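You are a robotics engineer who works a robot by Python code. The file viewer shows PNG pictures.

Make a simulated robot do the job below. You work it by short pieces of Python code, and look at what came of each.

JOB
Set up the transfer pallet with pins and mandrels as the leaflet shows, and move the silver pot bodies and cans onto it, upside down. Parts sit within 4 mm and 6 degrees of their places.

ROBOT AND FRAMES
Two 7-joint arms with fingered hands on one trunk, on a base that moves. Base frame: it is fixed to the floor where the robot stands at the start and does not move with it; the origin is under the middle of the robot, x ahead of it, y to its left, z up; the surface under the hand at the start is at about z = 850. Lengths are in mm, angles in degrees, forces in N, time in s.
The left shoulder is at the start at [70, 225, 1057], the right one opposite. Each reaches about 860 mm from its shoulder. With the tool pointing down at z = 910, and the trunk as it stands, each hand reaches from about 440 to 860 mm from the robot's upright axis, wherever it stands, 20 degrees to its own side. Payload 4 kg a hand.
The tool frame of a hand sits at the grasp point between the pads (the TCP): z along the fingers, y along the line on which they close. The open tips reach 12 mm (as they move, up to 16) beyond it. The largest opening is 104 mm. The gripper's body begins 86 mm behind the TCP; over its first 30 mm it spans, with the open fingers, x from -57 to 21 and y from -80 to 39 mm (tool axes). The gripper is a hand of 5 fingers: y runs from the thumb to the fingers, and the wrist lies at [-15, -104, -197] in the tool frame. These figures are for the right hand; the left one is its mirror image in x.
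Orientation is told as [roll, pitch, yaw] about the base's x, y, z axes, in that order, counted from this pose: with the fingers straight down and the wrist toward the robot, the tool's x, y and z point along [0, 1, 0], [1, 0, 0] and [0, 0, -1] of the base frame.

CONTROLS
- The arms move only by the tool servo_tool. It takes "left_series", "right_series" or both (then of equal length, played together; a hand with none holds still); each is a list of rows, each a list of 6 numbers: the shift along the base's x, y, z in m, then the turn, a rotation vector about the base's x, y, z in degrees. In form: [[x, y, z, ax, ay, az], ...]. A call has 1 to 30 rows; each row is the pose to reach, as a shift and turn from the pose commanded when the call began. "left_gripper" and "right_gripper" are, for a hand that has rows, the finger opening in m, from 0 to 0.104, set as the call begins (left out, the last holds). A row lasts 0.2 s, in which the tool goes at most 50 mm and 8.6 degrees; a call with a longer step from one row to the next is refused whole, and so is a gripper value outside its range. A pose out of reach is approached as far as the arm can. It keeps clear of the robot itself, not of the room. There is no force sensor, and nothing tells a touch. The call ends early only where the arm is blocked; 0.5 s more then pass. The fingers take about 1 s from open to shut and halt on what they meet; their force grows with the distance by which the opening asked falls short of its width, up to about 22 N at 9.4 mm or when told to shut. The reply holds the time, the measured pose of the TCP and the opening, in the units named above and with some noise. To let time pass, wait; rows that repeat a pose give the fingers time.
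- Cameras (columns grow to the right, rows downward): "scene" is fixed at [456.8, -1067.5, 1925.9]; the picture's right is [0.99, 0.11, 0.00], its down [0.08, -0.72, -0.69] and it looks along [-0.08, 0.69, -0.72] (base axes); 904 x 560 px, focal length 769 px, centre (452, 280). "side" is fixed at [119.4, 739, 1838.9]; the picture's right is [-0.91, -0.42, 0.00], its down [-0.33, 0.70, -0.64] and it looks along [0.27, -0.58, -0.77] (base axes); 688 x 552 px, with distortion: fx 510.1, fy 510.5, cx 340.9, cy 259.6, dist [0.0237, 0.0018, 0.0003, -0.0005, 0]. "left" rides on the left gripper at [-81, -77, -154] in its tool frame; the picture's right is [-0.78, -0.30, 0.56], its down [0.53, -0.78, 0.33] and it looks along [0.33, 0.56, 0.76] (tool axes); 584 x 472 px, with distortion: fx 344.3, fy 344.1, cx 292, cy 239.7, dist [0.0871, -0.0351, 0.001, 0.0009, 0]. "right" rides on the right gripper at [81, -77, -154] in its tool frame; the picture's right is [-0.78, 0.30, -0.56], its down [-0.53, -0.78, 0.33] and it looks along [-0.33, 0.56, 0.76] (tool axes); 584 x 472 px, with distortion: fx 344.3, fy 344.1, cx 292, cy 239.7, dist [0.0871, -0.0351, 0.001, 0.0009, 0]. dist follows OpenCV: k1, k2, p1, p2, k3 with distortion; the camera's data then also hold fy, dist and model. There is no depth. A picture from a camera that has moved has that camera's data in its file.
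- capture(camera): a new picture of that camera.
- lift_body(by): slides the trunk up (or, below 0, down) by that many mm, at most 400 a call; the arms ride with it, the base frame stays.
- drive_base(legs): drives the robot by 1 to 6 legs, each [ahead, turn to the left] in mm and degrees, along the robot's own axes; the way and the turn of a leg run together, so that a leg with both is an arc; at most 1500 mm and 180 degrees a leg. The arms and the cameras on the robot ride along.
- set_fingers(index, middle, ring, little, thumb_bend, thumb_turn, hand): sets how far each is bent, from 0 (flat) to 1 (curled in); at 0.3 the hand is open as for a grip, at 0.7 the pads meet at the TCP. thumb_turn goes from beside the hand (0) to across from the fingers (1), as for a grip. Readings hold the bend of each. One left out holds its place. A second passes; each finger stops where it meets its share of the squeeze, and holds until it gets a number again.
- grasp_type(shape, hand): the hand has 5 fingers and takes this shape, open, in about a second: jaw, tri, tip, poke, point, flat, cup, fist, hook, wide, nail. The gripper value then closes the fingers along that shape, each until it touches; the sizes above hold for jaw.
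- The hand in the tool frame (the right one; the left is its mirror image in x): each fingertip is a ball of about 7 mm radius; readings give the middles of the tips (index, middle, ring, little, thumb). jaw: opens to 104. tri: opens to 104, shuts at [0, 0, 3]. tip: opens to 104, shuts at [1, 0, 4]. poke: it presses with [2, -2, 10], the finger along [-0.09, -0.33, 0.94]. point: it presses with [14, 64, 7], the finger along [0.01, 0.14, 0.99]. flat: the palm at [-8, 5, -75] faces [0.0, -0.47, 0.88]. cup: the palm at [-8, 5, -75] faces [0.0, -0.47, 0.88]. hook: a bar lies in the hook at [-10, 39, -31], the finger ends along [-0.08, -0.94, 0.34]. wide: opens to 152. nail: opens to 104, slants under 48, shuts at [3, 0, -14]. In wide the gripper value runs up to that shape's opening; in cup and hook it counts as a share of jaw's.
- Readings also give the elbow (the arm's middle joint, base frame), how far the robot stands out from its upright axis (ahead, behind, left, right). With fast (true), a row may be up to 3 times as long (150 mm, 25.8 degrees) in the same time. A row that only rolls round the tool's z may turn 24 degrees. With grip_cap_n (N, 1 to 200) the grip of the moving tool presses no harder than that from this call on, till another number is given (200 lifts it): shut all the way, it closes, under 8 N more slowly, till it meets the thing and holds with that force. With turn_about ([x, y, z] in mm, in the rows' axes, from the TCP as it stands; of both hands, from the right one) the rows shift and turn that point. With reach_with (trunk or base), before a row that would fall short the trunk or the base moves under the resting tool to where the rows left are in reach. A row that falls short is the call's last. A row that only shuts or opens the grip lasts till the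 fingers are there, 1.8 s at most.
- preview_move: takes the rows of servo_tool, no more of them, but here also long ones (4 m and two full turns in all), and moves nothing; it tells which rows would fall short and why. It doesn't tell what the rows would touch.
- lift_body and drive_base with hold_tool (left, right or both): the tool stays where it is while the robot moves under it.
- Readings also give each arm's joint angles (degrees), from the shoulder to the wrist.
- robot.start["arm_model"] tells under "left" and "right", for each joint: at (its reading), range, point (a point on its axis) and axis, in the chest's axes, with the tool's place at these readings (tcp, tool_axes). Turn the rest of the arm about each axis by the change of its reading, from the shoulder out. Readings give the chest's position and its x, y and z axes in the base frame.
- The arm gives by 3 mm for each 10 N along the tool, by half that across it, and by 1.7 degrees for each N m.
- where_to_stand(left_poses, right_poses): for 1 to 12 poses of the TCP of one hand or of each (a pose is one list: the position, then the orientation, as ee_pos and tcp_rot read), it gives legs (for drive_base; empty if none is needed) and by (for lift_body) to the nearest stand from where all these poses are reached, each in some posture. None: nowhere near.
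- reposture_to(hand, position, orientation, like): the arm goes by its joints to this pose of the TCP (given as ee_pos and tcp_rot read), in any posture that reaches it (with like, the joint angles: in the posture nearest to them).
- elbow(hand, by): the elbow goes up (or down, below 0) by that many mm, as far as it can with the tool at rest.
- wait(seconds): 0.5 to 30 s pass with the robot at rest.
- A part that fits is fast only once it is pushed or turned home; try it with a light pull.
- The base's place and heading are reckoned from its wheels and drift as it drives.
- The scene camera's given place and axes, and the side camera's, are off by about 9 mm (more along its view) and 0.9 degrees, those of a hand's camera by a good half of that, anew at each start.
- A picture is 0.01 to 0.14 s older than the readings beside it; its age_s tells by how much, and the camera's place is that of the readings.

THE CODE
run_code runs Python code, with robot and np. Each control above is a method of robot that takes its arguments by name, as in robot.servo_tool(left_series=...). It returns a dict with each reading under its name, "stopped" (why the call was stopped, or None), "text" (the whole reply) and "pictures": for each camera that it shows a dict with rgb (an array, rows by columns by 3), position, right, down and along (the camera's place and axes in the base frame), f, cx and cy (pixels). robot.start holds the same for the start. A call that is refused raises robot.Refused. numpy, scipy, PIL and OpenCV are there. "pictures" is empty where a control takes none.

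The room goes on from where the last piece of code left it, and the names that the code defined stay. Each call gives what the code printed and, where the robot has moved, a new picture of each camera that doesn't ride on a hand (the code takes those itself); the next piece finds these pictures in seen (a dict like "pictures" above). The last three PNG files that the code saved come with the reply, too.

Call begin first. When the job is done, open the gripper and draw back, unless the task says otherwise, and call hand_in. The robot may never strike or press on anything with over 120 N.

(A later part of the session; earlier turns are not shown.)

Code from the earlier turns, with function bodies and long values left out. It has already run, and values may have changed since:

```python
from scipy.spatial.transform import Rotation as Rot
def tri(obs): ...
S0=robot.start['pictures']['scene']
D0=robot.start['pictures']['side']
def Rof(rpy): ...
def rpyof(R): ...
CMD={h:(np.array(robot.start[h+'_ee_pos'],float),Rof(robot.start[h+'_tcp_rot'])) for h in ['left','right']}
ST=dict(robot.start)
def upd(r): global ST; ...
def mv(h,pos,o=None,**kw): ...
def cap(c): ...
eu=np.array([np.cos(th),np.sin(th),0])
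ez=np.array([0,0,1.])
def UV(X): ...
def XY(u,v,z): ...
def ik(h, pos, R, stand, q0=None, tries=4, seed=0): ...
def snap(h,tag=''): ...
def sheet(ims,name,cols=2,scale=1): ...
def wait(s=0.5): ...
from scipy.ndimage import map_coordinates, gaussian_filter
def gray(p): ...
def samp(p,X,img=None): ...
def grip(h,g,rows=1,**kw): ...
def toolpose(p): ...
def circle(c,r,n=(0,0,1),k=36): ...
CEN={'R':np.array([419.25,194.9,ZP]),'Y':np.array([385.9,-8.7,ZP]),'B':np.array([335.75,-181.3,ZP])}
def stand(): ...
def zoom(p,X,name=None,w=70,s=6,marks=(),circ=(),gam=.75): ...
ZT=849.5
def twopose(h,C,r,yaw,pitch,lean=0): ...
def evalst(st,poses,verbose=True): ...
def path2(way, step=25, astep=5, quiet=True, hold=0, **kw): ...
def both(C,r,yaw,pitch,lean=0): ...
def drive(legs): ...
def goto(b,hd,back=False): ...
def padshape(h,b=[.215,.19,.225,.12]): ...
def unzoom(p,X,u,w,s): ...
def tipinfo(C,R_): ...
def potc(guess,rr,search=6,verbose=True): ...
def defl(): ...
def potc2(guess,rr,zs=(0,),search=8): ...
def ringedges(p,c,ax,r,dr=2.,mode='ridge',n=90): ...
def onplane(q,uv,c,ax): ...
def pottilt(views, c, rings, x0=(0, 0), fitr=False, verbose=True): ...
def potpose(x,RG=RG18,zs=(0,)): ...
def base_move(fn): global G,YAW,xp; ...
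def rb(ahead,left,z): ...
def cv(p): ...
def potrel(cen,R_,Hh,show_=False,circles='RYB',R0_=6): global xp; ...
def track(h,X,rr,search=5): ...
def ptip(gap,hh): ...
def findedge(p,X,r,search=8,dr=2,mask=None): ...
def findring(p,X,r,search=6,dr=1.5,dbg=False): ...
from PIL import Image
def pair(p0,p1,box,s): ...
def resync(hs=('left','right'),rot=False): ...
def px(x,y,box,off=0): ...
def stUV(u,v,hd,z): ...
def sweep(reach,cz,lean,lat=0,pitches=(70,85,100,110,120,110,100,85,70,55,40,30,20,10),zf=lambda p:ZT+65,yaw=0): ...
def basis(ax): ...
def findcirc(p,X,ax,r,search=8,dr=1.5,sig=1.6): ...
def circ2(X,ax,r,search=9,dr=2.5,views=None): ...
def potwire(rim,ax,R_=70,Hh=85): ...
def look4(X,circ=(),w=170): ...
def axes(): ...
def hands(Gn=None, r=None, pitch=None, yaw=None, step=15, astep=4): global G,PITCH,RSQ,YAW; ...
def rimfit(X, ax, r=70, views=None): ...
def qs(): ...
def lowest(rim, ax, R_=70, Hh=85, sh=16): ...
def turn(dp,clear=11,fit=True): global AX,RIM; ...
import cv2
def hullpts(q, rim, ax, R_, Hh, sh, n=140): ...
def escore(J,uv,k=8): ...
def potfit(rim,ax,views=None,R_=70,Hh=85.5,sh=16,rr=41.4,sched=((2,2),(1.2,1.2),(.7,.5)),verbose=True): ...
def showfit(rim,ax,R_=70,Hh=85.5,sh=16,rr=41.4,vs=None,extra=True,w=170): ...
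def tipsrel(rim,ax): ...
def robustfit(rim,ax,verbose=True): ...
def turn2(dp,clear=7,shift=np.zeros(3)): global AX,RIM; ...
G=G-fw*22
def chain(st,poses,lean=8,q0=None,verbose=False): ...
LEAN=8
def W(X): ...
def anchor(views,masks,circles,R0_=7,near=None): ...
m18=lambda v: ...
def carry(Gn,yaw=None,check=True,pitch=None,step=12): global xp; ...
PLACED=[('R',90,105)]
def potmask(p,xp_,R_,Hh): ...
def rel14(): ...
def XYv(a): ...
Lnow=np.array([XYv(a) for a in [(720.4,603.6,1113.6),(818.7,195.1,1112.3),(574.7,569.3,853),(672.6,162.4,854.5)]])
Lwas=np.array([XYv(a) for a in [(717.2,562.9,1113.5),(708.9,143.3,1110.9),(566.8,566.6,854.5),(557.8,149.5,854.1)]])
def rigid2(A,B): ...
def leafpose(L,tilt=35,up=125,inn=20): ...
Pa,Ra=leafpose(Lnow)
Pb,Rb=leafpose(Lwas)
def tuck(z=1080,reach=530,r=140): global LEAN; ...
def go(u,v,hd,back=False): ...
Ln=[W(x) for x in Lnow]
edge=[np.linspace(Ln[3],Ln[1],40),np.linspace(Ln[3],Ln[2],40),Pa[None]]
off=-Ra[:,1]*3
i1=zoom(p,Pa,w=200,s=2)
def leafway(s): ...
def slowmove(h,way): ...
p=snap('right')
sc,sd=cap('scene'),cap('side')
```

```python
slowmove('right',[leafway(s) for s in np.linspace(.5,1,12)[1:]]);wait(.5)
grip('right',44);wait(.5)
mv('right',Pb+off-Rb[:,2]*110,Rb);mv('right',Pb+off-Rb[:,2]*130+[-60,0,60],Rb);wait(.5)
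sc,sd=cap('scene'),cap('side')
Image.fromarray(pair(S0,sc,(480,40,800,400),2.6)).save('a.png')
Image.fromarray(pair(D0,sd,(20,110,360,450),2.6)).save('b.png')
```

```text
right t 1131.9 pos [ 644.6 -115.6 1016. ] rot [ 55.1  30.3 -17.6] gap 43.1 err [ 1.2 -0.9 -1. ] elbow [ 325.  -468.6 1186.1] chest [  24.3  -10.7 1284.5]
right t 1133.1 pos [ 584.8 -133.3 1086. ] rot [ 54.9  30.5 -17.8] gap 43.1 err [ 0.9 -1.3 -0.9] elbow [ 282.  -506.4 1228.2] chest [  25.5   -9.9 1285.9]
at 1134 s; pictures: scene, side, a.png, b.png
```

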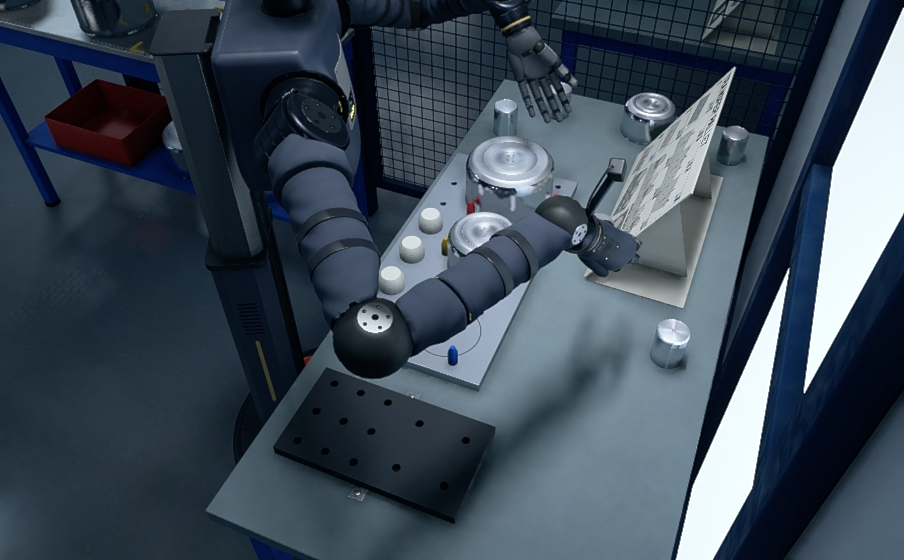

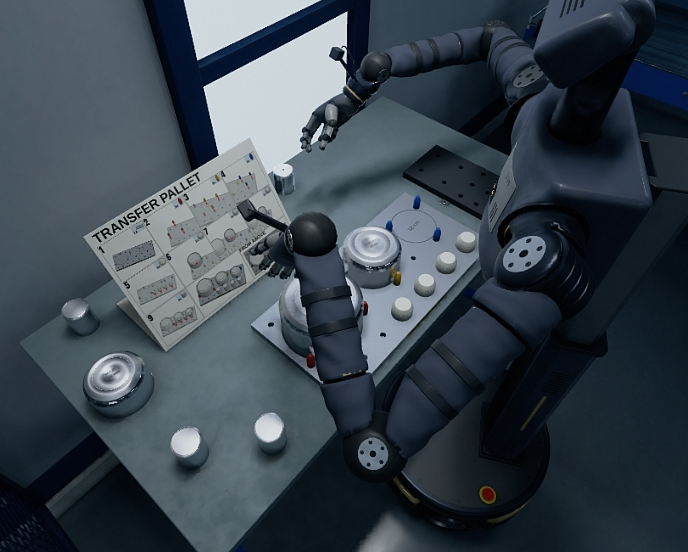

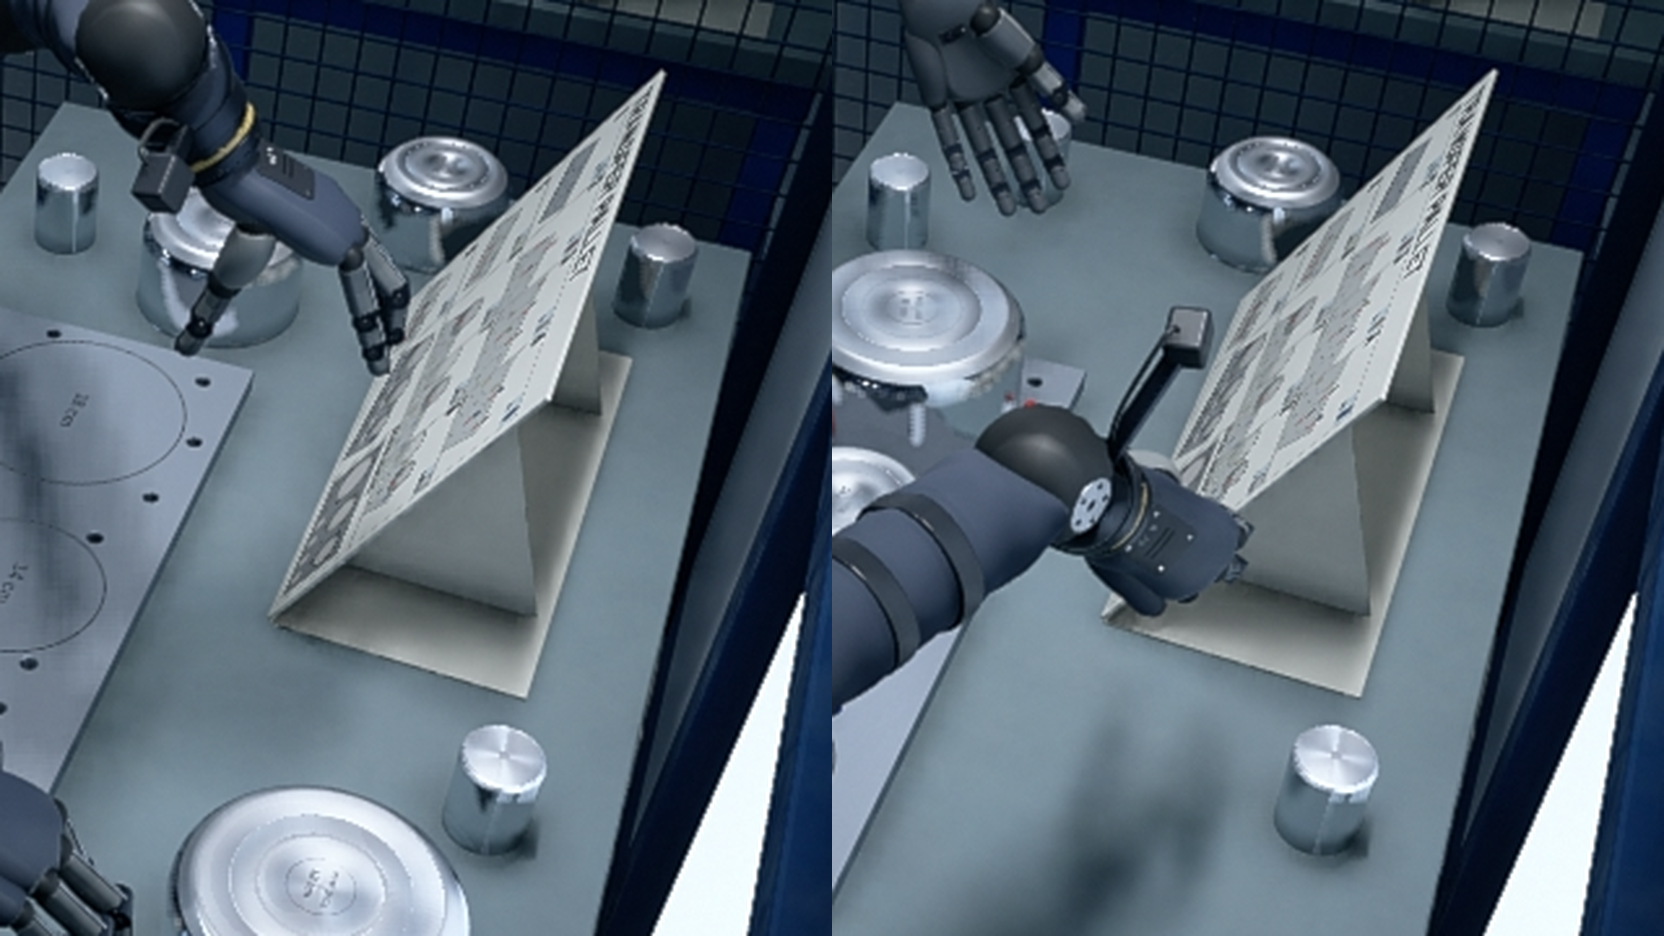

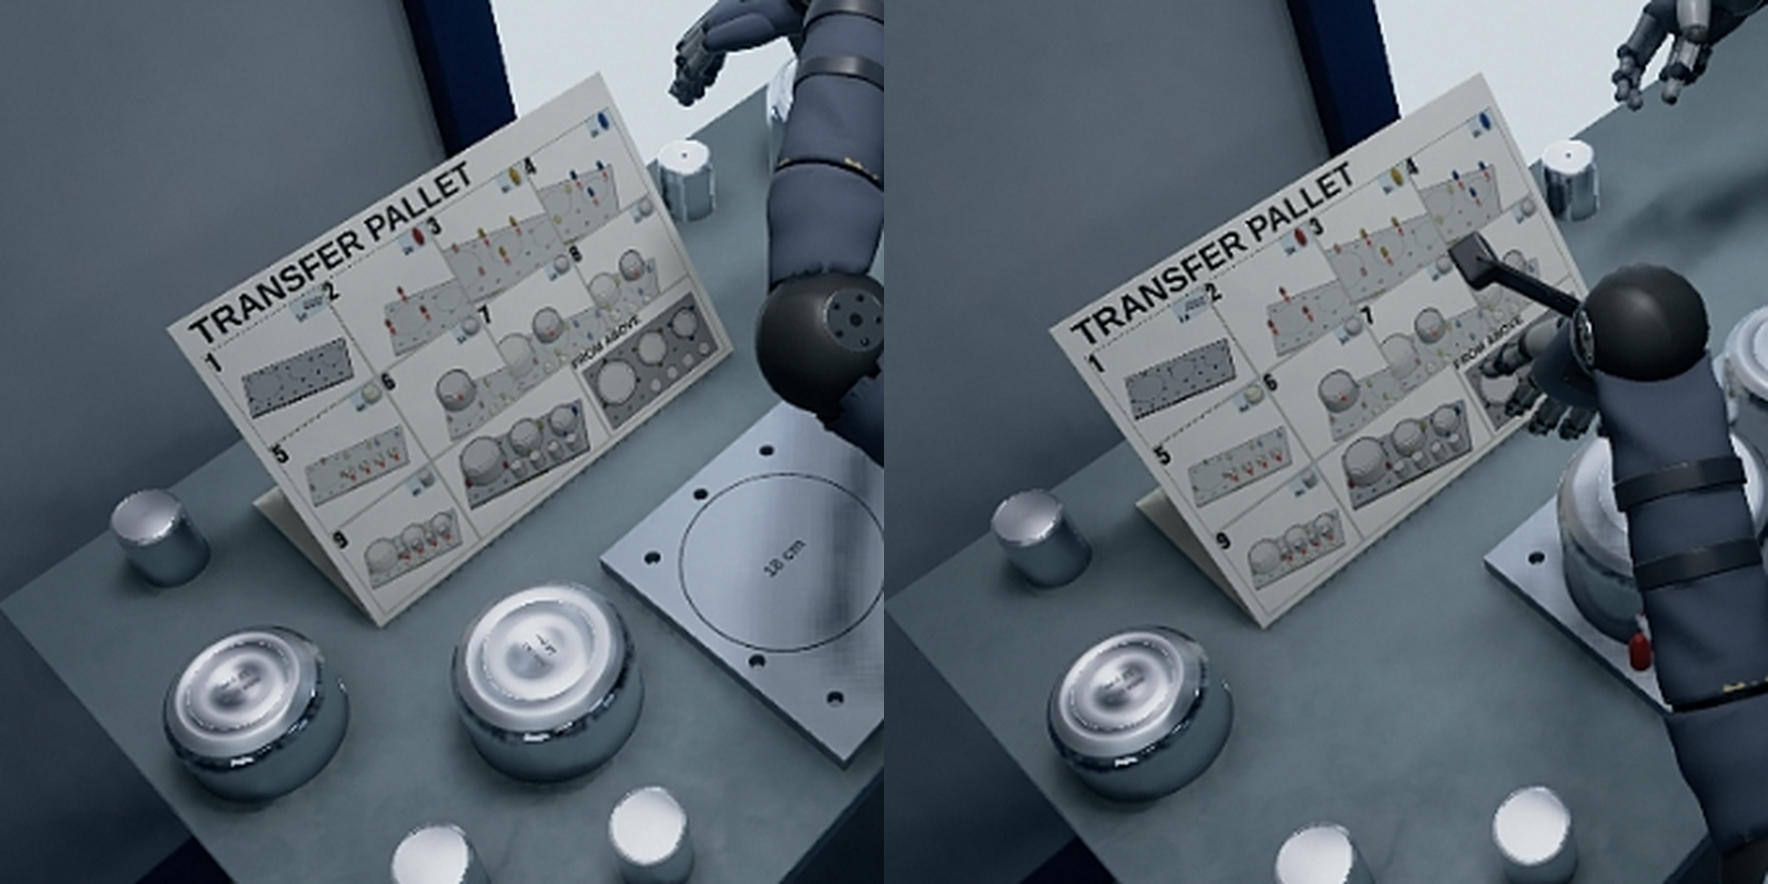

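```python
P12=W(np.array([723.1,495.3,922.]));print(UV(P12))
def ev1(h,st,poses,q0=None):
    q=np.array(ST[h+'_joint angles'] if q0 is None else q0);o=[]
    for P,rpy in poses:
        e,m,q=ik(h,np.array(P,float),Rof(rpy),st,q0=q,tries=1);o.append(m if e<1.5 else -1)
    return o,np.round(q).tolist()
for u,v,hd in [(-20,430,8),(-20,430,20),(-60,330,15),(-60,400,20),(-20,380,25)]:
  for cz in (1230,1290):
    print('pick',u,v,hd,cz,ev1('right',stUV(u,v,hd,cz),[(P12+[0,0,130],[0,0,hd+10]),(P12+[0,0,-30],[0,0,hd+10])]))
for u,v,hd in [(-60,330,-40),(-60,330,-30),(-140,250,-30),(-150,100,-15),(-200,200,-20)]:
  for cz in (1230,1290):
    print('place',u,v,hd,cz,ev1('right',stUV(u,v,hd,cz),[(CEN['B']+[0,0,170],[0,0,14]),(CEN['B']+[0,0,42],[0,0,14])]),ev1('right',stUV(u,v,hd,cz),[(CEN['B']+[0,0,170],[0,0,-30]),(CEN['B']+[0,0,42],[0,0,-30])])[0])
```

```text
[568.8 662.7 922. ]
pick -20 430 8 1230 ([42, 42], [65.0, 19.0, -77.0, 81.0, 36.0, -67.0, 56.0])
pick -20 430 8 1290 ([44, 40], [56.0, 17.0, -74.0, 75.0, 29.0, -62.0, 53.0])
pick -20 430 20 1230 ([43, 50], [58.0, 39.0, -70.0, 94.0, 40.0, -63.0, 47.0])
pick -20 430 20 1290 ([45, 56], [50.0, 35.0, -66.0, 88.0, 33.0, -58.0, 44.0])
pick -60 330 15 1230 ([37, 34], [67.0, 11.0, -73.0, 58.0, 42.0, -58.0, 41.0])
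pick -60 330 15 1290 ([37, 31], [62.0, 8.0, -72.0, 50.0, 38.0, -51.0, 39.0])
pick -60 400 20 1230 ([43, 55], [60.0, 32.0, -68.0, 80.0, 43.0, -60.0, 39.0])
pick -60 400 20 1290 ([49, 52], [53.0, 29.0, -64.0, 74.0, 37.0, -55.0, 36.0])
pick -20 380 25 1230 ([43, 54], [58.0, 39.0, -68.0, 90.0, 42.0, -61.0, 43.0])
pick -20 380 25 1290 ([48, 59], [52.0, 36.0, -68.0, 84.0, 37.0, -55.0, 42.0])
place -60 330 -40 1230 ([47, 51], [53.0, 50.0, -58.0, 93.0, 80.0, -57.0, -22.0]) [33, 37]
place -60 330 -40 1290 ([47, 56], [44.0, 46.0, -55.0, 88.0, 76.0, -54.0, -27.0]) [34, 42]
place -60 330 -30 1230 ([38, 42], [39.0, 65.0, -47.0, 102.0, 82.0, -53.0, -19.0]) [25, 29]
place -60 330 -30 1290 ([39, 48], [33.0, 61.0, -47.0, 96.0, 79.0, -48.0, -23.0]) [26, 35]
place -140 250 -30 1230 ([46, 50], [53.0, 50.0, -60.0, 94.0, 72.0, -55.0, -7.0]) [35, 39]
place -140 250 -30 1290 ([46, 55], [45.0, 46.0, -56.0, 89.0, 68.0, -52.0, -12.0]) [36, 44]
place -150 100 -15 1230 ([26, 31], [50.0, 57.0, -63.0, 113.0, 52.0, -57.0, 27.0]) [22, 26]
place -150 100 -15 1290 ([27, 36], [42.0, 54.0, -62.0, 108.0, 46.0, -51.0, 25.0]) [23, 32]
place -200 200 -20 1230 ([46, 51], [52.0, 53.0, -59.0, 93.0, 68.0, -54.0, 0.0]) [37, 42]
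place -200 200 -20 1290 ([47, 56], [44.0, 49.0, -54.0, 88.0, 64.0, -50.0, -4.0]) [38, 47]
at 1134 s; pictures: none, as the robot has not moved
```

```python
hd=stand()[2]
mv('right',rb(520,-130,1090),Rof([0,0,hd+15]))
Pl,Rl=twopose('left',rb(500,130,1110),140,hd-5,60,12);mv('left',Pl,Rl)
base_move(lambda:robot.drive_base(legs=[[0,-14],[-320,0]]));resync(rot=True)
go(-60,360,18)
base_move(lambda:robot.lift_body(by=-25));resync(rot=True);print(UV(np.r_[stand()[:2],0]));qs()
upd(robot.grasp_type(shape='wide',hand='right'));grip('right',140)
Rw=Rof([0,0,28])
mv('right',P12+[-40,-40,150],Rw);mv('right',P12+[0,0,110],Rw);wait(.5);p1=snap('right')
sheet([zoom(p1,P12,w=200,s=2,circ=[circle(P12,35.5,k=24),circle(P12*[1,1,0]+[0,0,ZT],60,k=40)])],'a.png');print(ST['right_fingertips'],ST['right_bend']);qs()
```

```text
right t 1136.5 pos [ 559.6  -44.4 1090.1] rot [-0.1 -0.1 25.4] gap 43.1 err [0.9 0.3 0.1] elbow [ 405.1 -400.5 1227.6] chest [  23.9   -8.7 1285.2]
left t 1138.4 pos [ 441.5  297.4 1196.4] rot [-64.5  56.7  35. ] gap 0.1 err [-3.  -0.5 -0.4] elbow [  66.5  543.  1202.3] chest [  24.6   -9.5 1286.4]
stopped None (-299.6, 5.6, -3.7, 1285.6) G [ 229.3  -28.6 1050.1] yaw 0.29999999999999893
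[[0.0, 49.6], [492.6, 0.0], [0.0, -27.9]]
stopped None (42.4, 365.7, 18.6, 1286.5) G [ 544.7  534.7 1051. ] yaw 22.6
stopped None (42.4, 365.7, 18.6, 1262.1) G [ 544.7  534.7 1026.6] yaw 22.6
[-58.8 363.4   0. ]
  p 65 L [31.6, 71.0, -14.5, 117.5, -75.3, 72.2, -70.8] R [73.7, 47.3, -70.9, 119.7, 53.6, -79.8, 55.1] elb z 1175.5 1199.9 chest 1262.1
right t 1155.7 pos [ 686.1  443.9 1073.1] rot [ 0.   0.2 28.2] gap 141.2 err [-1.6  1.1  1.1] elbow [ 500.8   91.9 1207.1] chest [  44.   364.9 1259.8]
right t 1156.5 pos [ 725.6  482.2 1034.2] rot [ 0.   0.1 28.2] gap 141.2 err [-2.1 -0.6  2.2] elbow [ 505.1  143.5 1196. ] chest [  43.6  364.5 1260.1]
[[6.2, 76.1, -9.8], [-10.7, 78.6, -8.0], [-28.4, 78.3, -12.1], [-44.7, 73.2, -33.1], [0.4, -77.6, -9.8]] [0.19, 0.2, 0.17, 0.06, 0.0, 1.0]
  p 65 L [32.1, 71.0, -14.6, 117.5, -75.2, 72.6, -70.6] R [76.2, 27.2, -72.9, 78.8, 51.8, -69.4, 42.1] elb z 1175.6 1196.0 chest 1260.1
at 1157 s; pictures: scene, side, a.png
```

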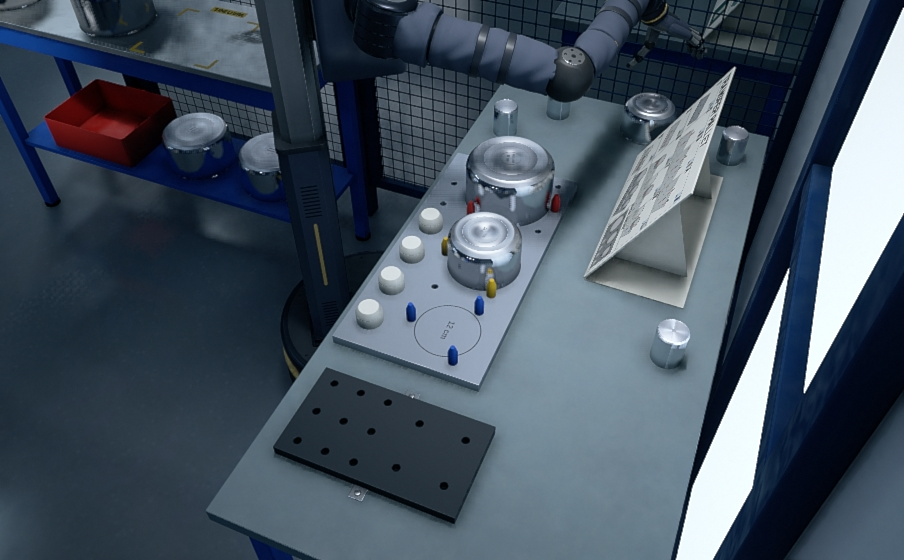

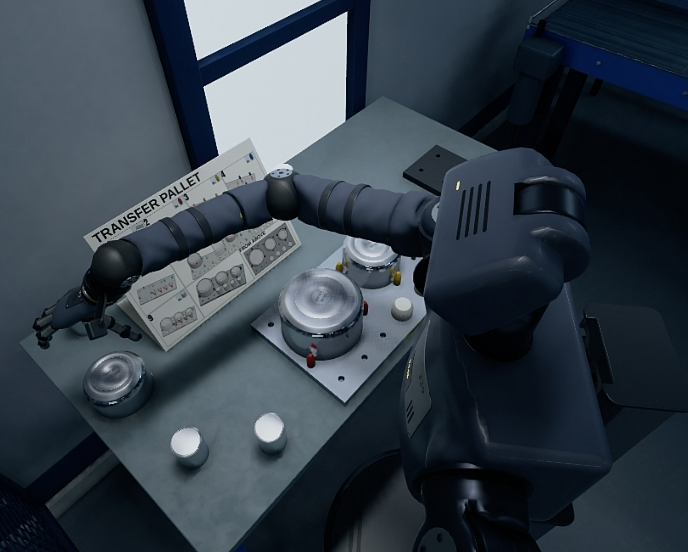

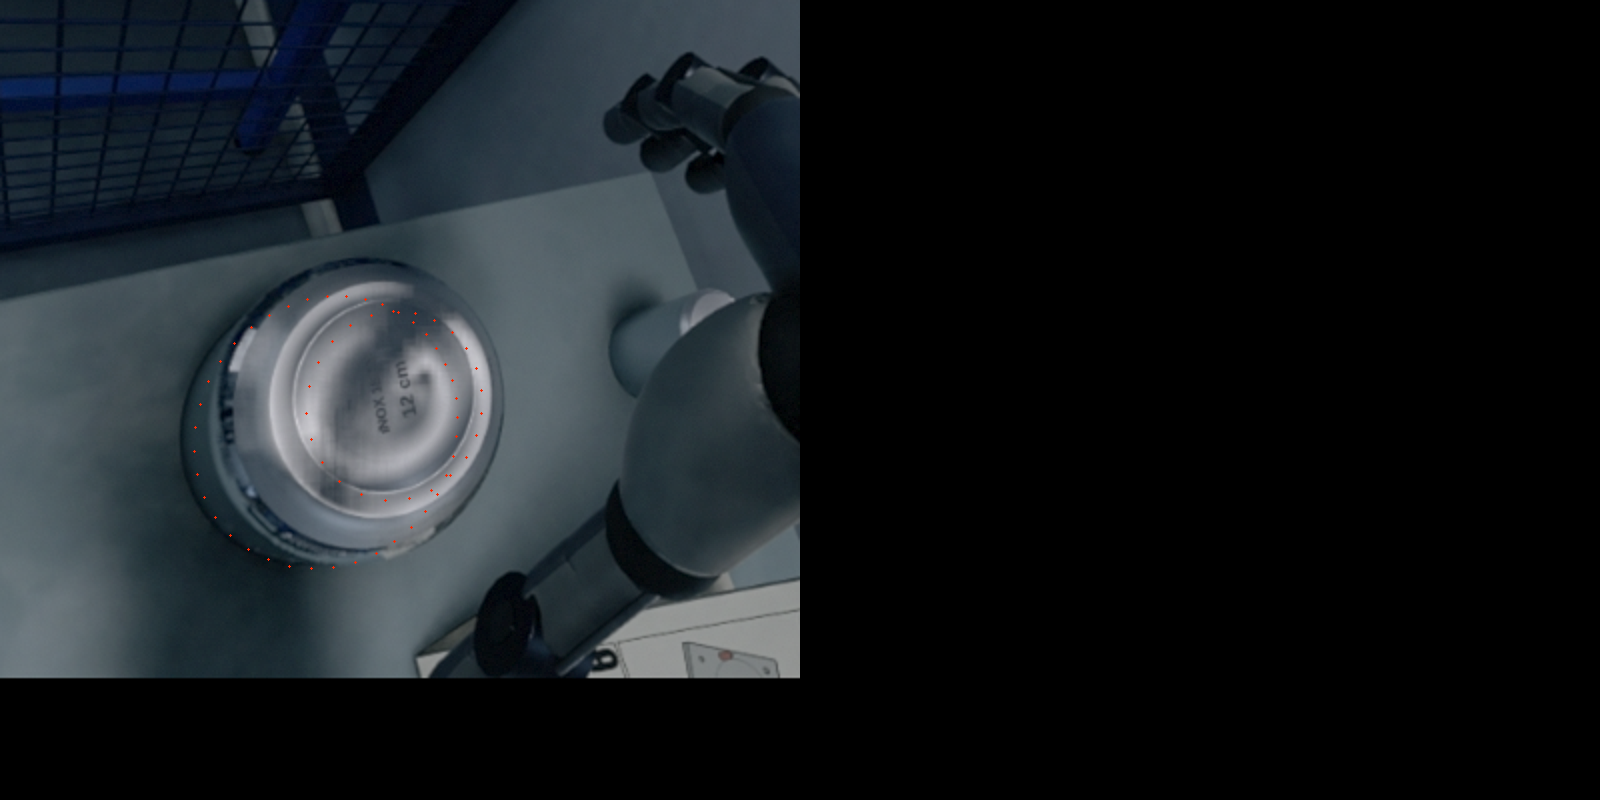

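```python
x_,y_=Rw[:,0],Rw[:,1]
mv('right',P12+[0,0,90]-y_*70+x_*20,Rw);wait(.5);p2=snap('right')
mv('right',P12+[0,0,60]+x_*10,Rw);wait(.5);p3=snap('right')
vs=[p1,p2,p3];T=P12.copy()
for it in range(2):
    ds=[findedge(v,T,35.5,search=11 if it==0 else 3,dr=2) for v in vs];T,e=tri([(cv(v),d['uv']) for v,d in zip(vs,ds)]);print(T,[round(d['r'],1) for d in ds],[round(d['score'],2) for d in ds],e)
def scoreshape(vs,rim,R_,Hh,sh):
    tot=0
    for v in vs:
        P=gray(v).astype(float);Gx=gaussian_filter(P,.7,order=(0,1));Gy=gaussian_filter(P,.7,order=(1,0));J=[gaussian_filter(j,.7) for j in (Gx*Gx,Gy*Gy,Gx*Gy)]
        tot+=escore(J,hullpts(cv(v),rim,-ez,R_,Hh,sh),3)
    return tot/len(vs)
H12=T[2]-ZT-1;rim=T*[1,1,0]+[0,0,ZT+1]
for R_ in (59,60,61): print(R_,[round(scoreshape(vs,rim,R_,H12,sh),2) for sh in (14,17,20,23,26)])
showfit(rim,-ez,60,H12,20,ds[0]['r'],vs=vs,extra=False,w=130)
```

```text
right t 1157.8 pos [ 654.8  467.8 1013.6] rot [-0.1 -0.2 28. ] gap 141.2 err [-1.7  0.2  1.6] elbow [ 498.8  105.7 1179.9] chest [  43.6  364.4 1260.2]
right t 1159.1 pos [720.1 491.1 984.8] rot [ 0.   0.3 28.2] gap 141.2 err [-2.9 -0.5  2.8] elbow [ 498.4  146.8 1170.6] chest [  42.9  365.2 1259.2]
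[726.9 488.5 921. ] [np.float64(36.2), np.float64(35.5), np.float64(35.6)] [np.float64(0.76), np.float64(0.61), np.float64(0.67)] [array([ 0.5, -0.2]), array([ 0.5, -0.1]), array([-1.2,  0.3])]
[727.4 488.7 919.8] [np.float64(36.3), np.float64(35.6), np.float64(36.3)] [np.float64(0.76), np.float64(0.61), np.float64(0.66)] [array([ 0.2, -0.5]), array([ 0.1, -0.1]), array([-0.4,  0.6])]
59 [np.float64(0.62), np.float64(0.68), np.float64(0.7), np.float64(0.68), np.float64(0.64)]
60 [np.float64(0.54), np.float64(0.66), np.float64(0.73), np.float64(0.72), np.float64(0.69)]
61 [np.float64(0.42), np.float64(0.53), np.float64(0.66), np.float64(0.72), np.float64(0.72)]
at 1160 s; pictures: scene, side, a.png
```

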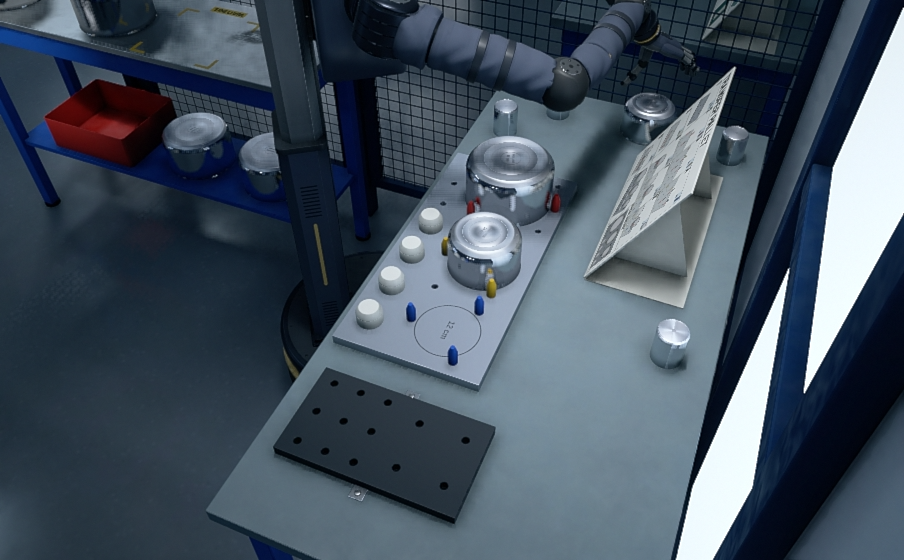

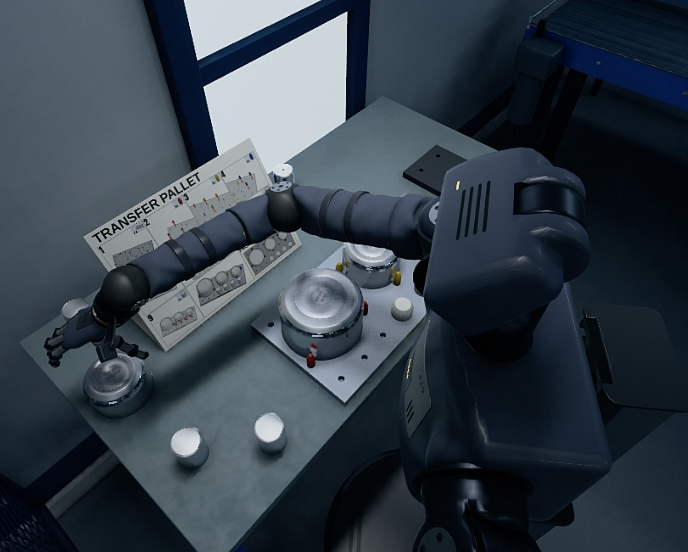

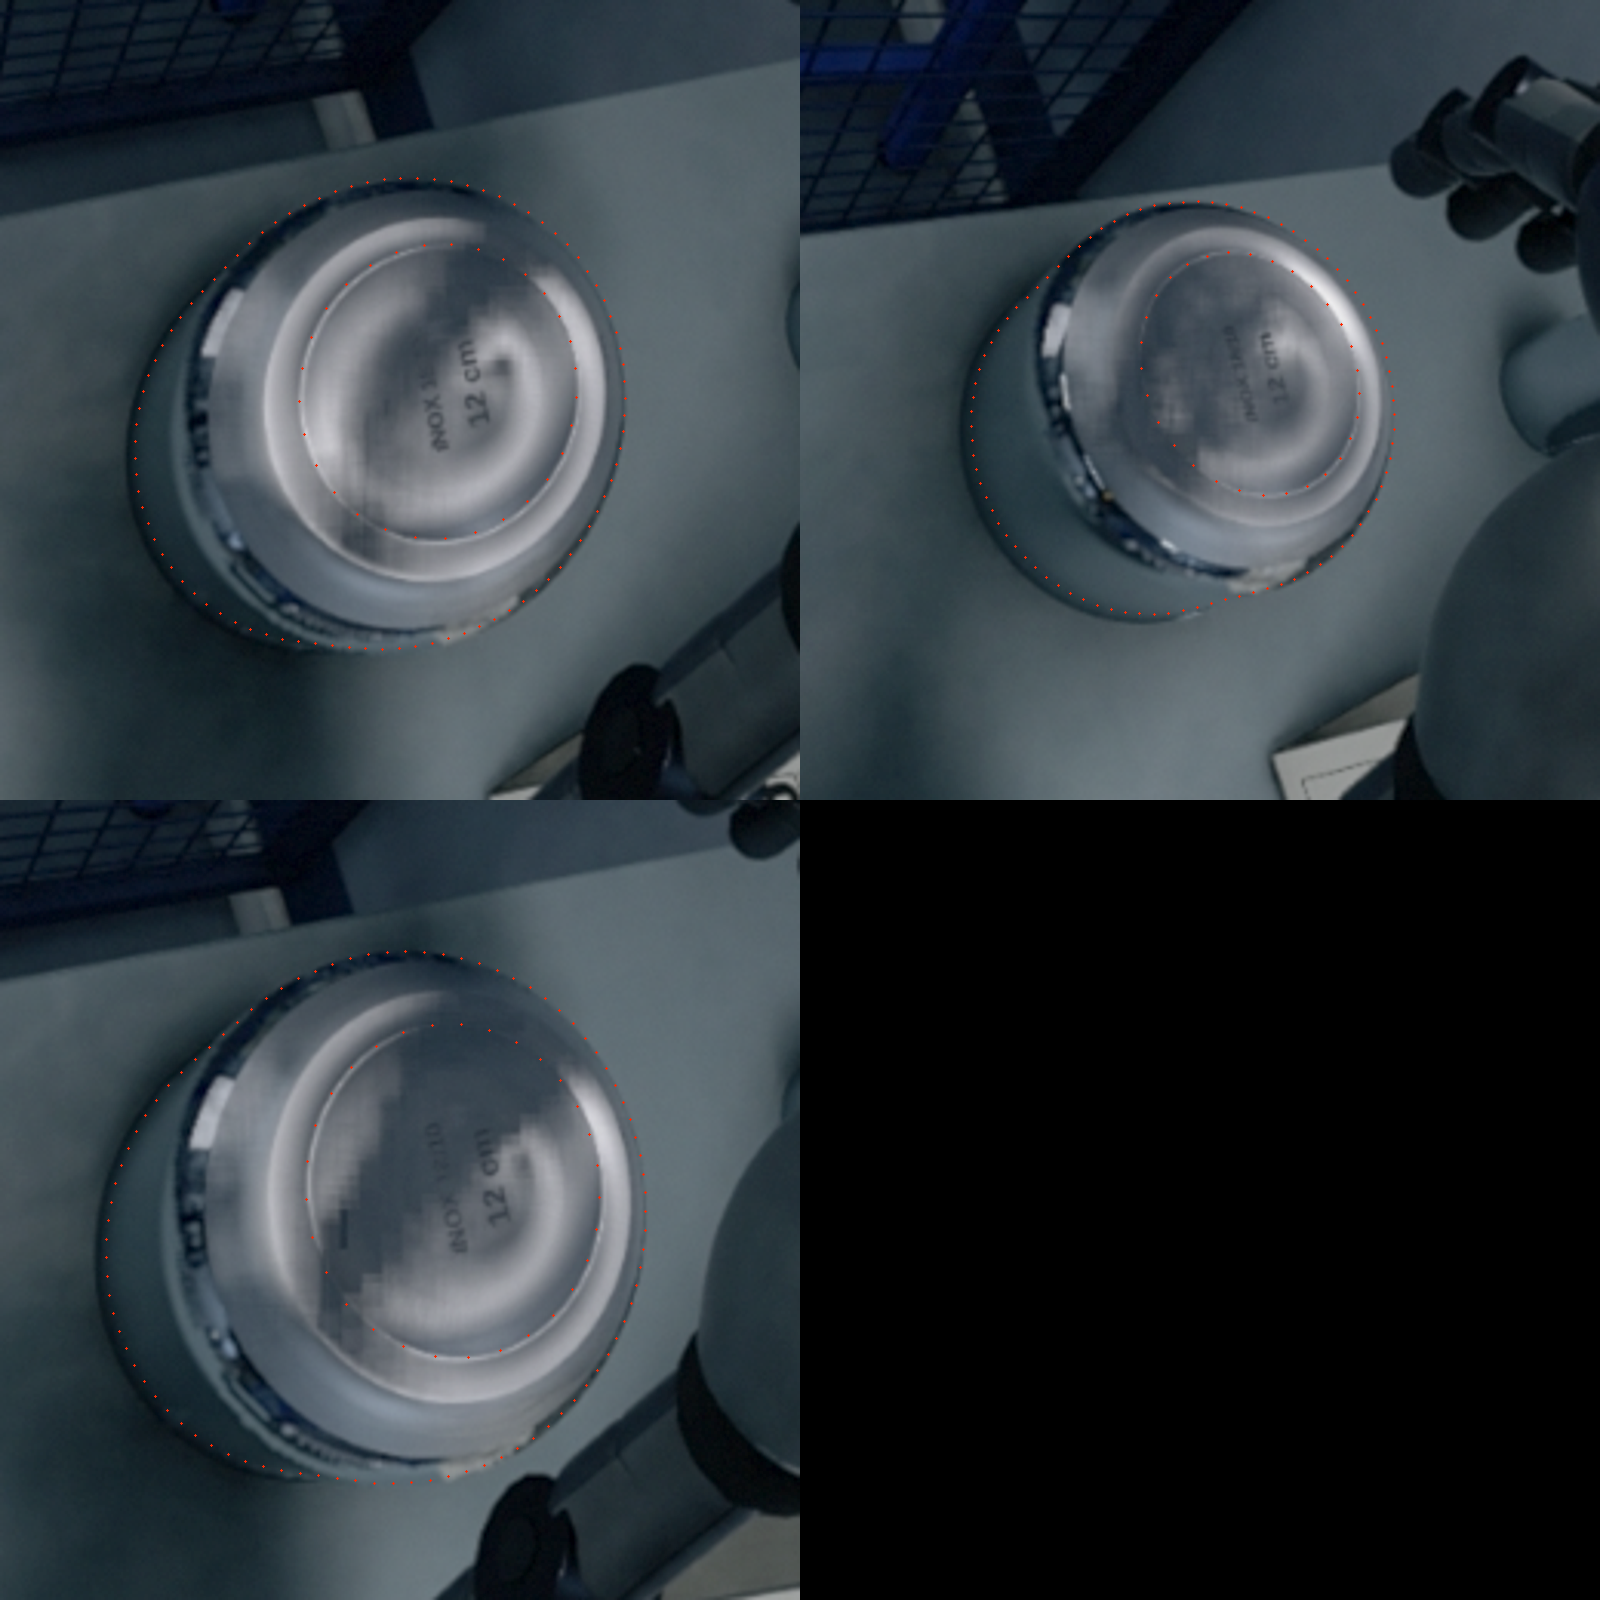

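```python
P12=T.copy()
mv('right',P12+[0,0,110]-y_*30,Rw)
ims=[]
for op in (141,120):
    grip('right',op);wait(.5);p=snap('right');P,Rt=toolpose(p);q=cv(p);s=4
    gy,gz=np.meshgrid(np.arange(-110,110,1/s),np.arange(-110,30,1/s))
    X=P+gy[...,None]*Rt[:,1]+gz[...,None]*Rt[:,2]+3*Rt[:,0]
    im=np.stack([np.nan_to_num(samp(q,X,p['rgb'][...,c].astype(float))) for c in range(3)],-1);im=(255*(np.clip(im/160,0,1))**.8).astype(np.uint8).copy()
    for k in range(-100,101,20): cv2.line(im,((k+110)*s,0),((k+110)*s,im.shape[0]),(90,90,0),1)
    for k in range(-100,30,20): cv2.line(im,(0,(k+110)*s),(im.shape[1],(k+110)*s),(90,90,0),1)
    for t in np.array(ST['right_fingertips'])[[0,4]]: cv2.circle(im,(int((t[1]+110)*s),int((t[2]+110)*s)),7*s,(255,0,0),1)
    ims.append(im);print(op,ST['right_fingertips'],ST['right_bend'])
Image.fromarray(np.vstack(ims)).save('a.png')
```

```text
right t 1160.4 pos [ 697.1  473.8 1030.6] rot [ 0.  -0.1 28. ] gap 141.2 err [-3.8 -0.8  0.8] elbow [ 500.5  123.6 1192.1] chest [  42.4  365.5 1261.1]
141 [[6.5, 76.9, -9.8], [-10.7, 78.6, -8.0], [-28.4, 78.3, -12.1], [-44.7, 73.2, -33.1], [0.4, -78.4, -8.6]] [0.18, 0.2, 0.17, 0.06, 0.0, 1.0]
120 [[5.0, 66.2, -1.1], [-10.6, 67.7, -0.7], [-28.4, 68.2, -3.8], [-43.4, 63.9, -24.7], [0.1, -67.7, -2.9]] [0.26, 0.26, 0.25, 0.21, 0.02, 0.98]
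at 1163 s; pictures: scene, side, a.png
```

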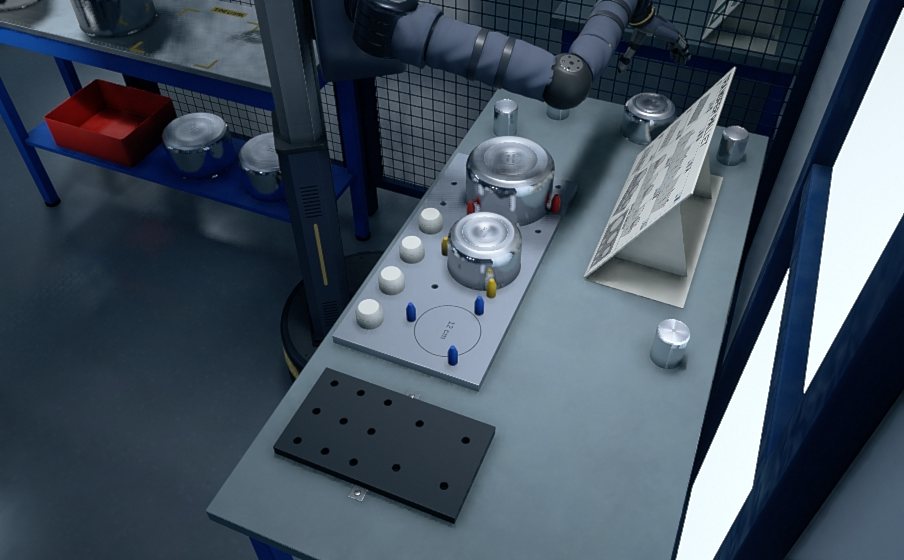

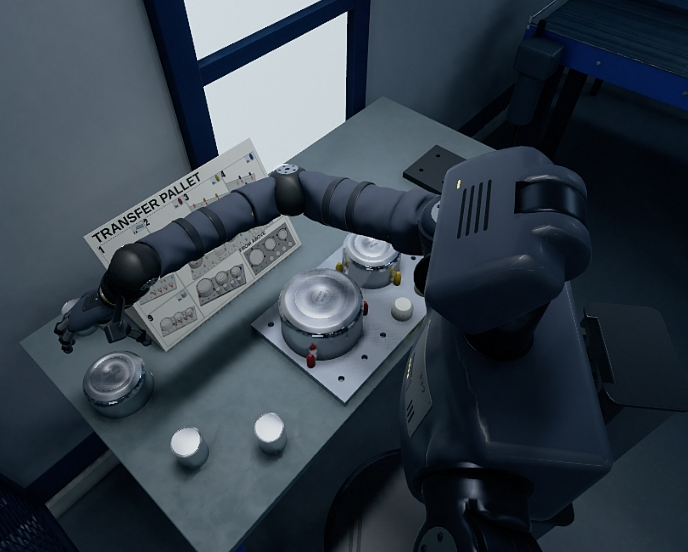

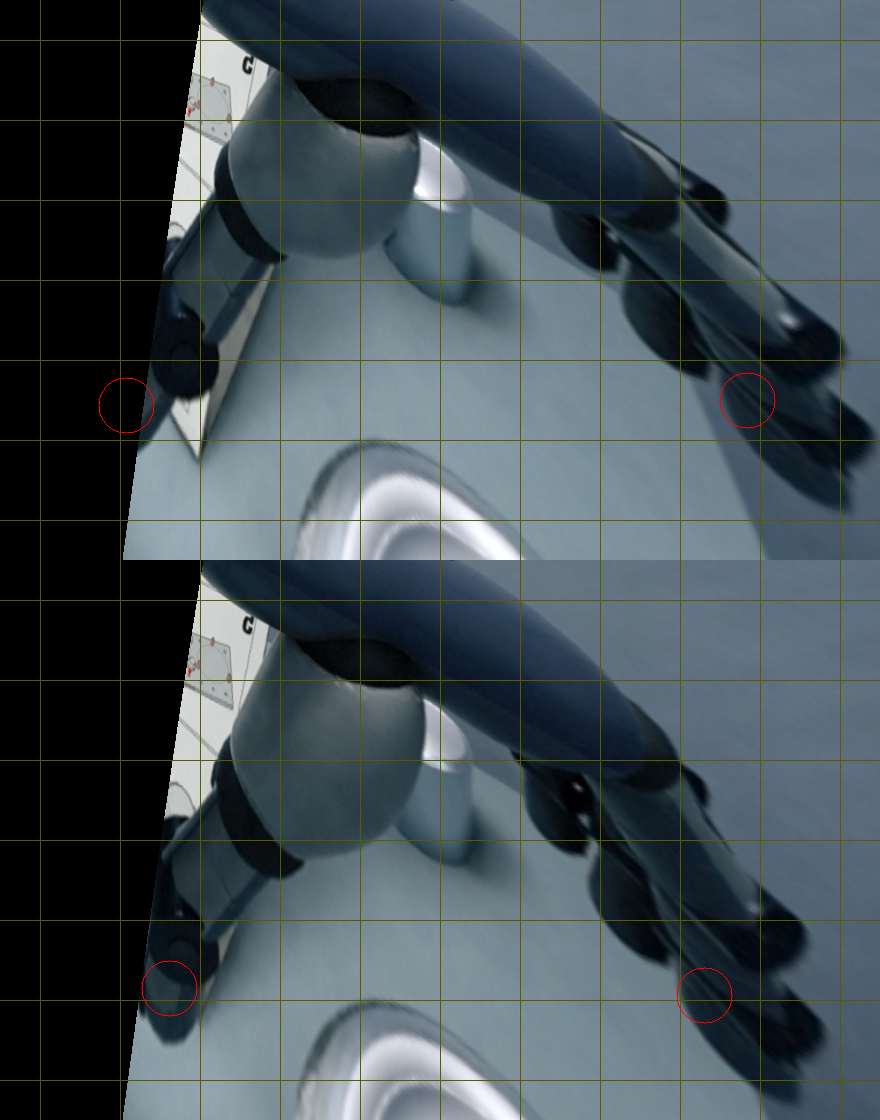

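```python
H12=74.;RR12=35.9
def intool(h='right',guess=None,rr=None,search=5):
    p=snap(h);P,Rt=toolpose(p);d=findedge(p,P+Rt@guess,rr,search=search,dr=1.5);return Rt.T@(d['X']-P),d,p
grip('right',140)
OFF=np.array([-5.5,0,-27.])   # pot top centre in the tool
Pg=P12-Rw@OFF
mv('right',Pg+[0,0,50],Rw);wait(.5)
p=snap('right');P,Rt=toolpose(p);d=findedge(p,P12,RR12,search=5,dr=1.5);print(d,'hand off',P-CMD['right'][0])
corr=(d['X']-P12)-(P-CMD['right'][0]);corr[2]=0;Pg=Pg+corr
mv('right',Pg+[0,0,20],Rw);mv('right',Pg,Rw);wait(.5)
t,d,p=intool('right',OFF,RR12);print(t,d['r'],d['score']);i1=zoom(p,P12,w=200,s=2)
grip('right',90,grip_cap_n=200);wait(.5);print(ST['right_finger_gap'],ST['right_fingertips'],ST['right_bend'])
t,d,p=intool('right',OFF,RR12);print(t,d['r'],d['score']);i2=zoom(p,P12,w=200,s=2)
slowmove('right',[(Pg+[0,0,z],Rw) for z in (2,5,8,10)]);wait(.5)
t,d,p=intool('right',t,RR12);print(t,d['r'],d['score'],d['uv']);i3=zoom(p,P12,w=200,s=2)
wait(6);t,d,p=intool('right',t,RR12);print(t,d['r'],d['score'],d['uv'],ST['right_finger_gap'],ST['right_fingertips'])
sheet([i1,i2,i3,zoom(cap('side'),P12,w=66,s=6)],'a.png')
```

```text
right t 1165.3 pos [721.  492.3 944.3] rot [ 0.   0.  28.2] gap 139.9 err [-3.8 -1.2  1.5] elbow [ 494.9  154.3 1154.9] chest [  42.3  365.5 1261.4]
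{'X': array([727.8, 488.1, 919.8]), 'uv': array([277.6, 318.6]), 'r': np.float64(36.03024074877686), 'score': np.float64(0.5459750723700897)} hand off [-2.   0.7  1. ]
right t 1166.5 pos [726.5 492.  913.7] rot [ 0.   0.  28.2] gap 139.9 err [-0.7 -0.3  0.9] elbow [ 492.3  159.1 1143.5] chest [  42.9  365.6 1261.4]
right t 1167.1 pos [725.8 492.7 893.5] rot [ 0.   0.  28.2] gap 139.9 err [-1.4  0.4  0.7] elbow [ 489.6  163.2 1135.3] chest [  42.5  365.6 1261.4]
Traceback (most recent call last):
  File "code150", line 11, in <module>
    t,d,p=intool('right',OFF,RR12);print(t,d['r'],d['score']);i1=zoom(p,P12,w=200,s=2)
          ~~~~~~^^^^^^^^^^^^^^^^^^
  File "code150", line 3, in intool
    p=snap(h);P,Rt=toolpose(p);d=findedge(p,P+Rt@guess,rr,search=search,dr=1.5);return Rt.T@(d['X']-P),d,p
                                 ~~~~~~~~^^^^^^^^^^^^^^^^^^^^^^^^^^^^^^^^^^^^^^
  File "code98", line 2, in findedge
    q=cv(p);a=np.linspace(0,2*np.pi,90,endpoint=False);dirs=np.c_[np.cos(a),np.sin(a)]
  File "code84", line 4, in cv
    if 'hand' in p: return corr(p,XC[p['hand']])
                           ~~~~^^^^^^^^^^^^^^^^^
TypeError: 'numpy.ndarray' object is not callable
at 1168 s; pictures: scene, side
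```

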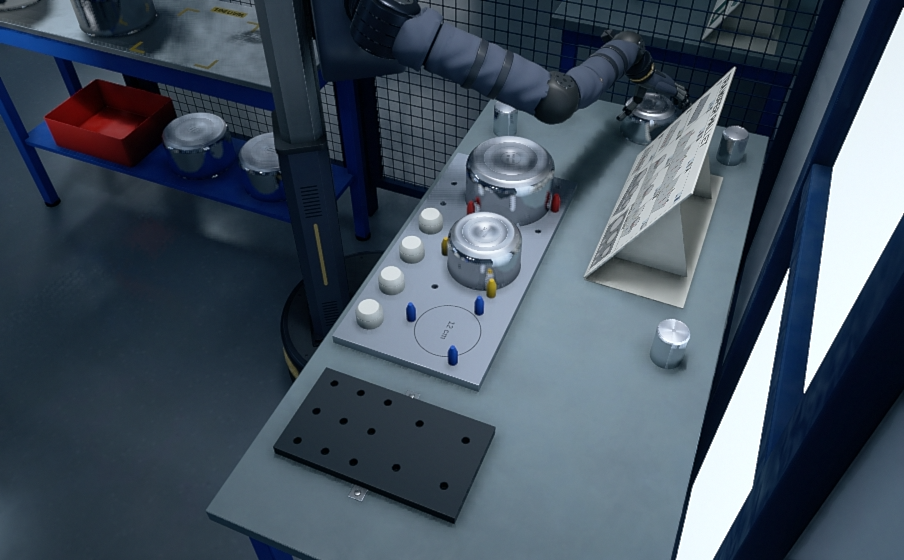

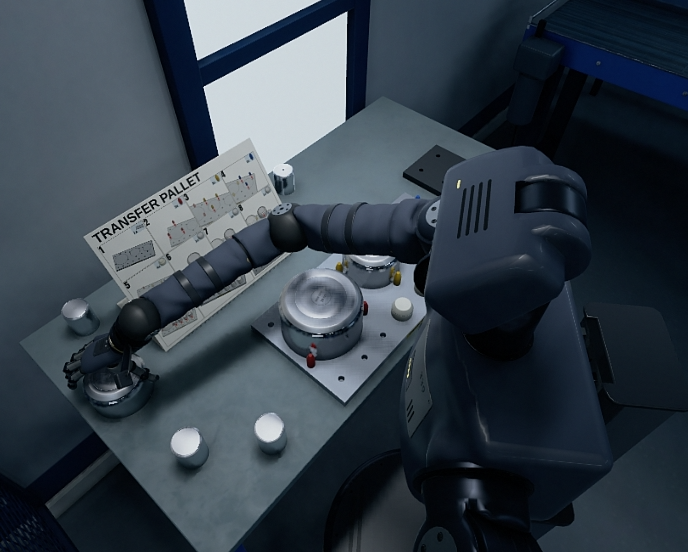

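```python
import linecache,ast
found=[]
for k in sorted([k for k in linecache.cache if k.startswith('code')],key=lambda s:int(''.join(c for c in s if c.isdigit()) or 0)):
    src=''.join(linecache.cache[k][2])
    try: tree=ast.parse(src)
    except Exception: continue
    for n in tree.body:
        if isinstance(n,ast.FunctionDef): found.append((n.name,k,ast.get_source_segment(src,n)))
SRC={}
for n,k,s in found: SRC[n]=s
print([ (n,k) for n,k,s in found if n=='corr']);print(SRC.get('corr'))
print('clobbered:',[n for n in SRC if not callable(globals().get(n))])
```

```text
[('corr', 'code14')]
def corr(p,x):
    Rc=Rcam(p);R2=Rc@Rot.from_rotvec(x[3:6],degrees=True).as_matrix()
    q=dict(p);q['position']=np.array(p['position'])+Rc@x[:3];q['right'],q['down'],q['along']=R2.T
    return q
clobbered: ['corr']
at 1168 s; pictures: none, as the robot has not moved
```

```python
exec(SRC['corr'])
t,d,p=intool('right',OFF,RR12);print(t,d['r'],d['score']);i1=zoom(p,P12,w=200,s=2)
grip('right',90,grip_cap_n=200);wait(.5);print(ST['right_finger_gap'],ST['right_fingertips'],ST['right_bend'])
t,d,p=intool('right',OFF,RR12);print(t,d['r'],d['score']);i2=zoom(p,P12,w=200,s=2)
slowmove('right',[(Pg+[0,0,z],Rw) for z in (2,5,8,10)]);wait(.5)
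t,d,p=intool('right',t,RR12);print(t,d['r'],d['score'],d['uv']);i3=zoom(p,P12,w=200,s=2)
wait(6);t,d,p=intool('right',t,RR12);print(t,d['r'],d['score'],d['uv'],ST['right_finger_gap'],ST['right_fingertips'])
sheet([i1,i2,i3,zoom(cap('side'),P12,w=66,s=6)],'a.png')
```

```text
[ -5.6   0.7 -27. ] 37.05570663271682 0.28641901851020085
119.5 [[5.6, 64.6, 0.1], [-10.7, 61.9, 1.5], [-27.7, 58.7, 1.0], [-43.4, 57.0, -19.0], [0.0, -71.3, -5.2]] [0.26, 0.28, 0.31, 0.31, 0.02, 1.0]
[ -2.7   4.6 -27. ] 37.53451849435156 0.29944162532822555
[  0.9   0.1 -27. ] 36.66268761293923 0.2805523696249422 [318.2 296.1]
[  0.9  -3.8 -27. ] 37.64730111030704 0.30135606126014713 [316.2 303.3] 108.3 [[5.9, 60.0, 1.8], [-11.7, 59.5, 4.3], [-27.6, 56.0, 0.8], [-42.8, 53.2, -17.3], [-0.2, -66.6, -1.3]]
at 1177 s; pictures: scene, side, a.png
```

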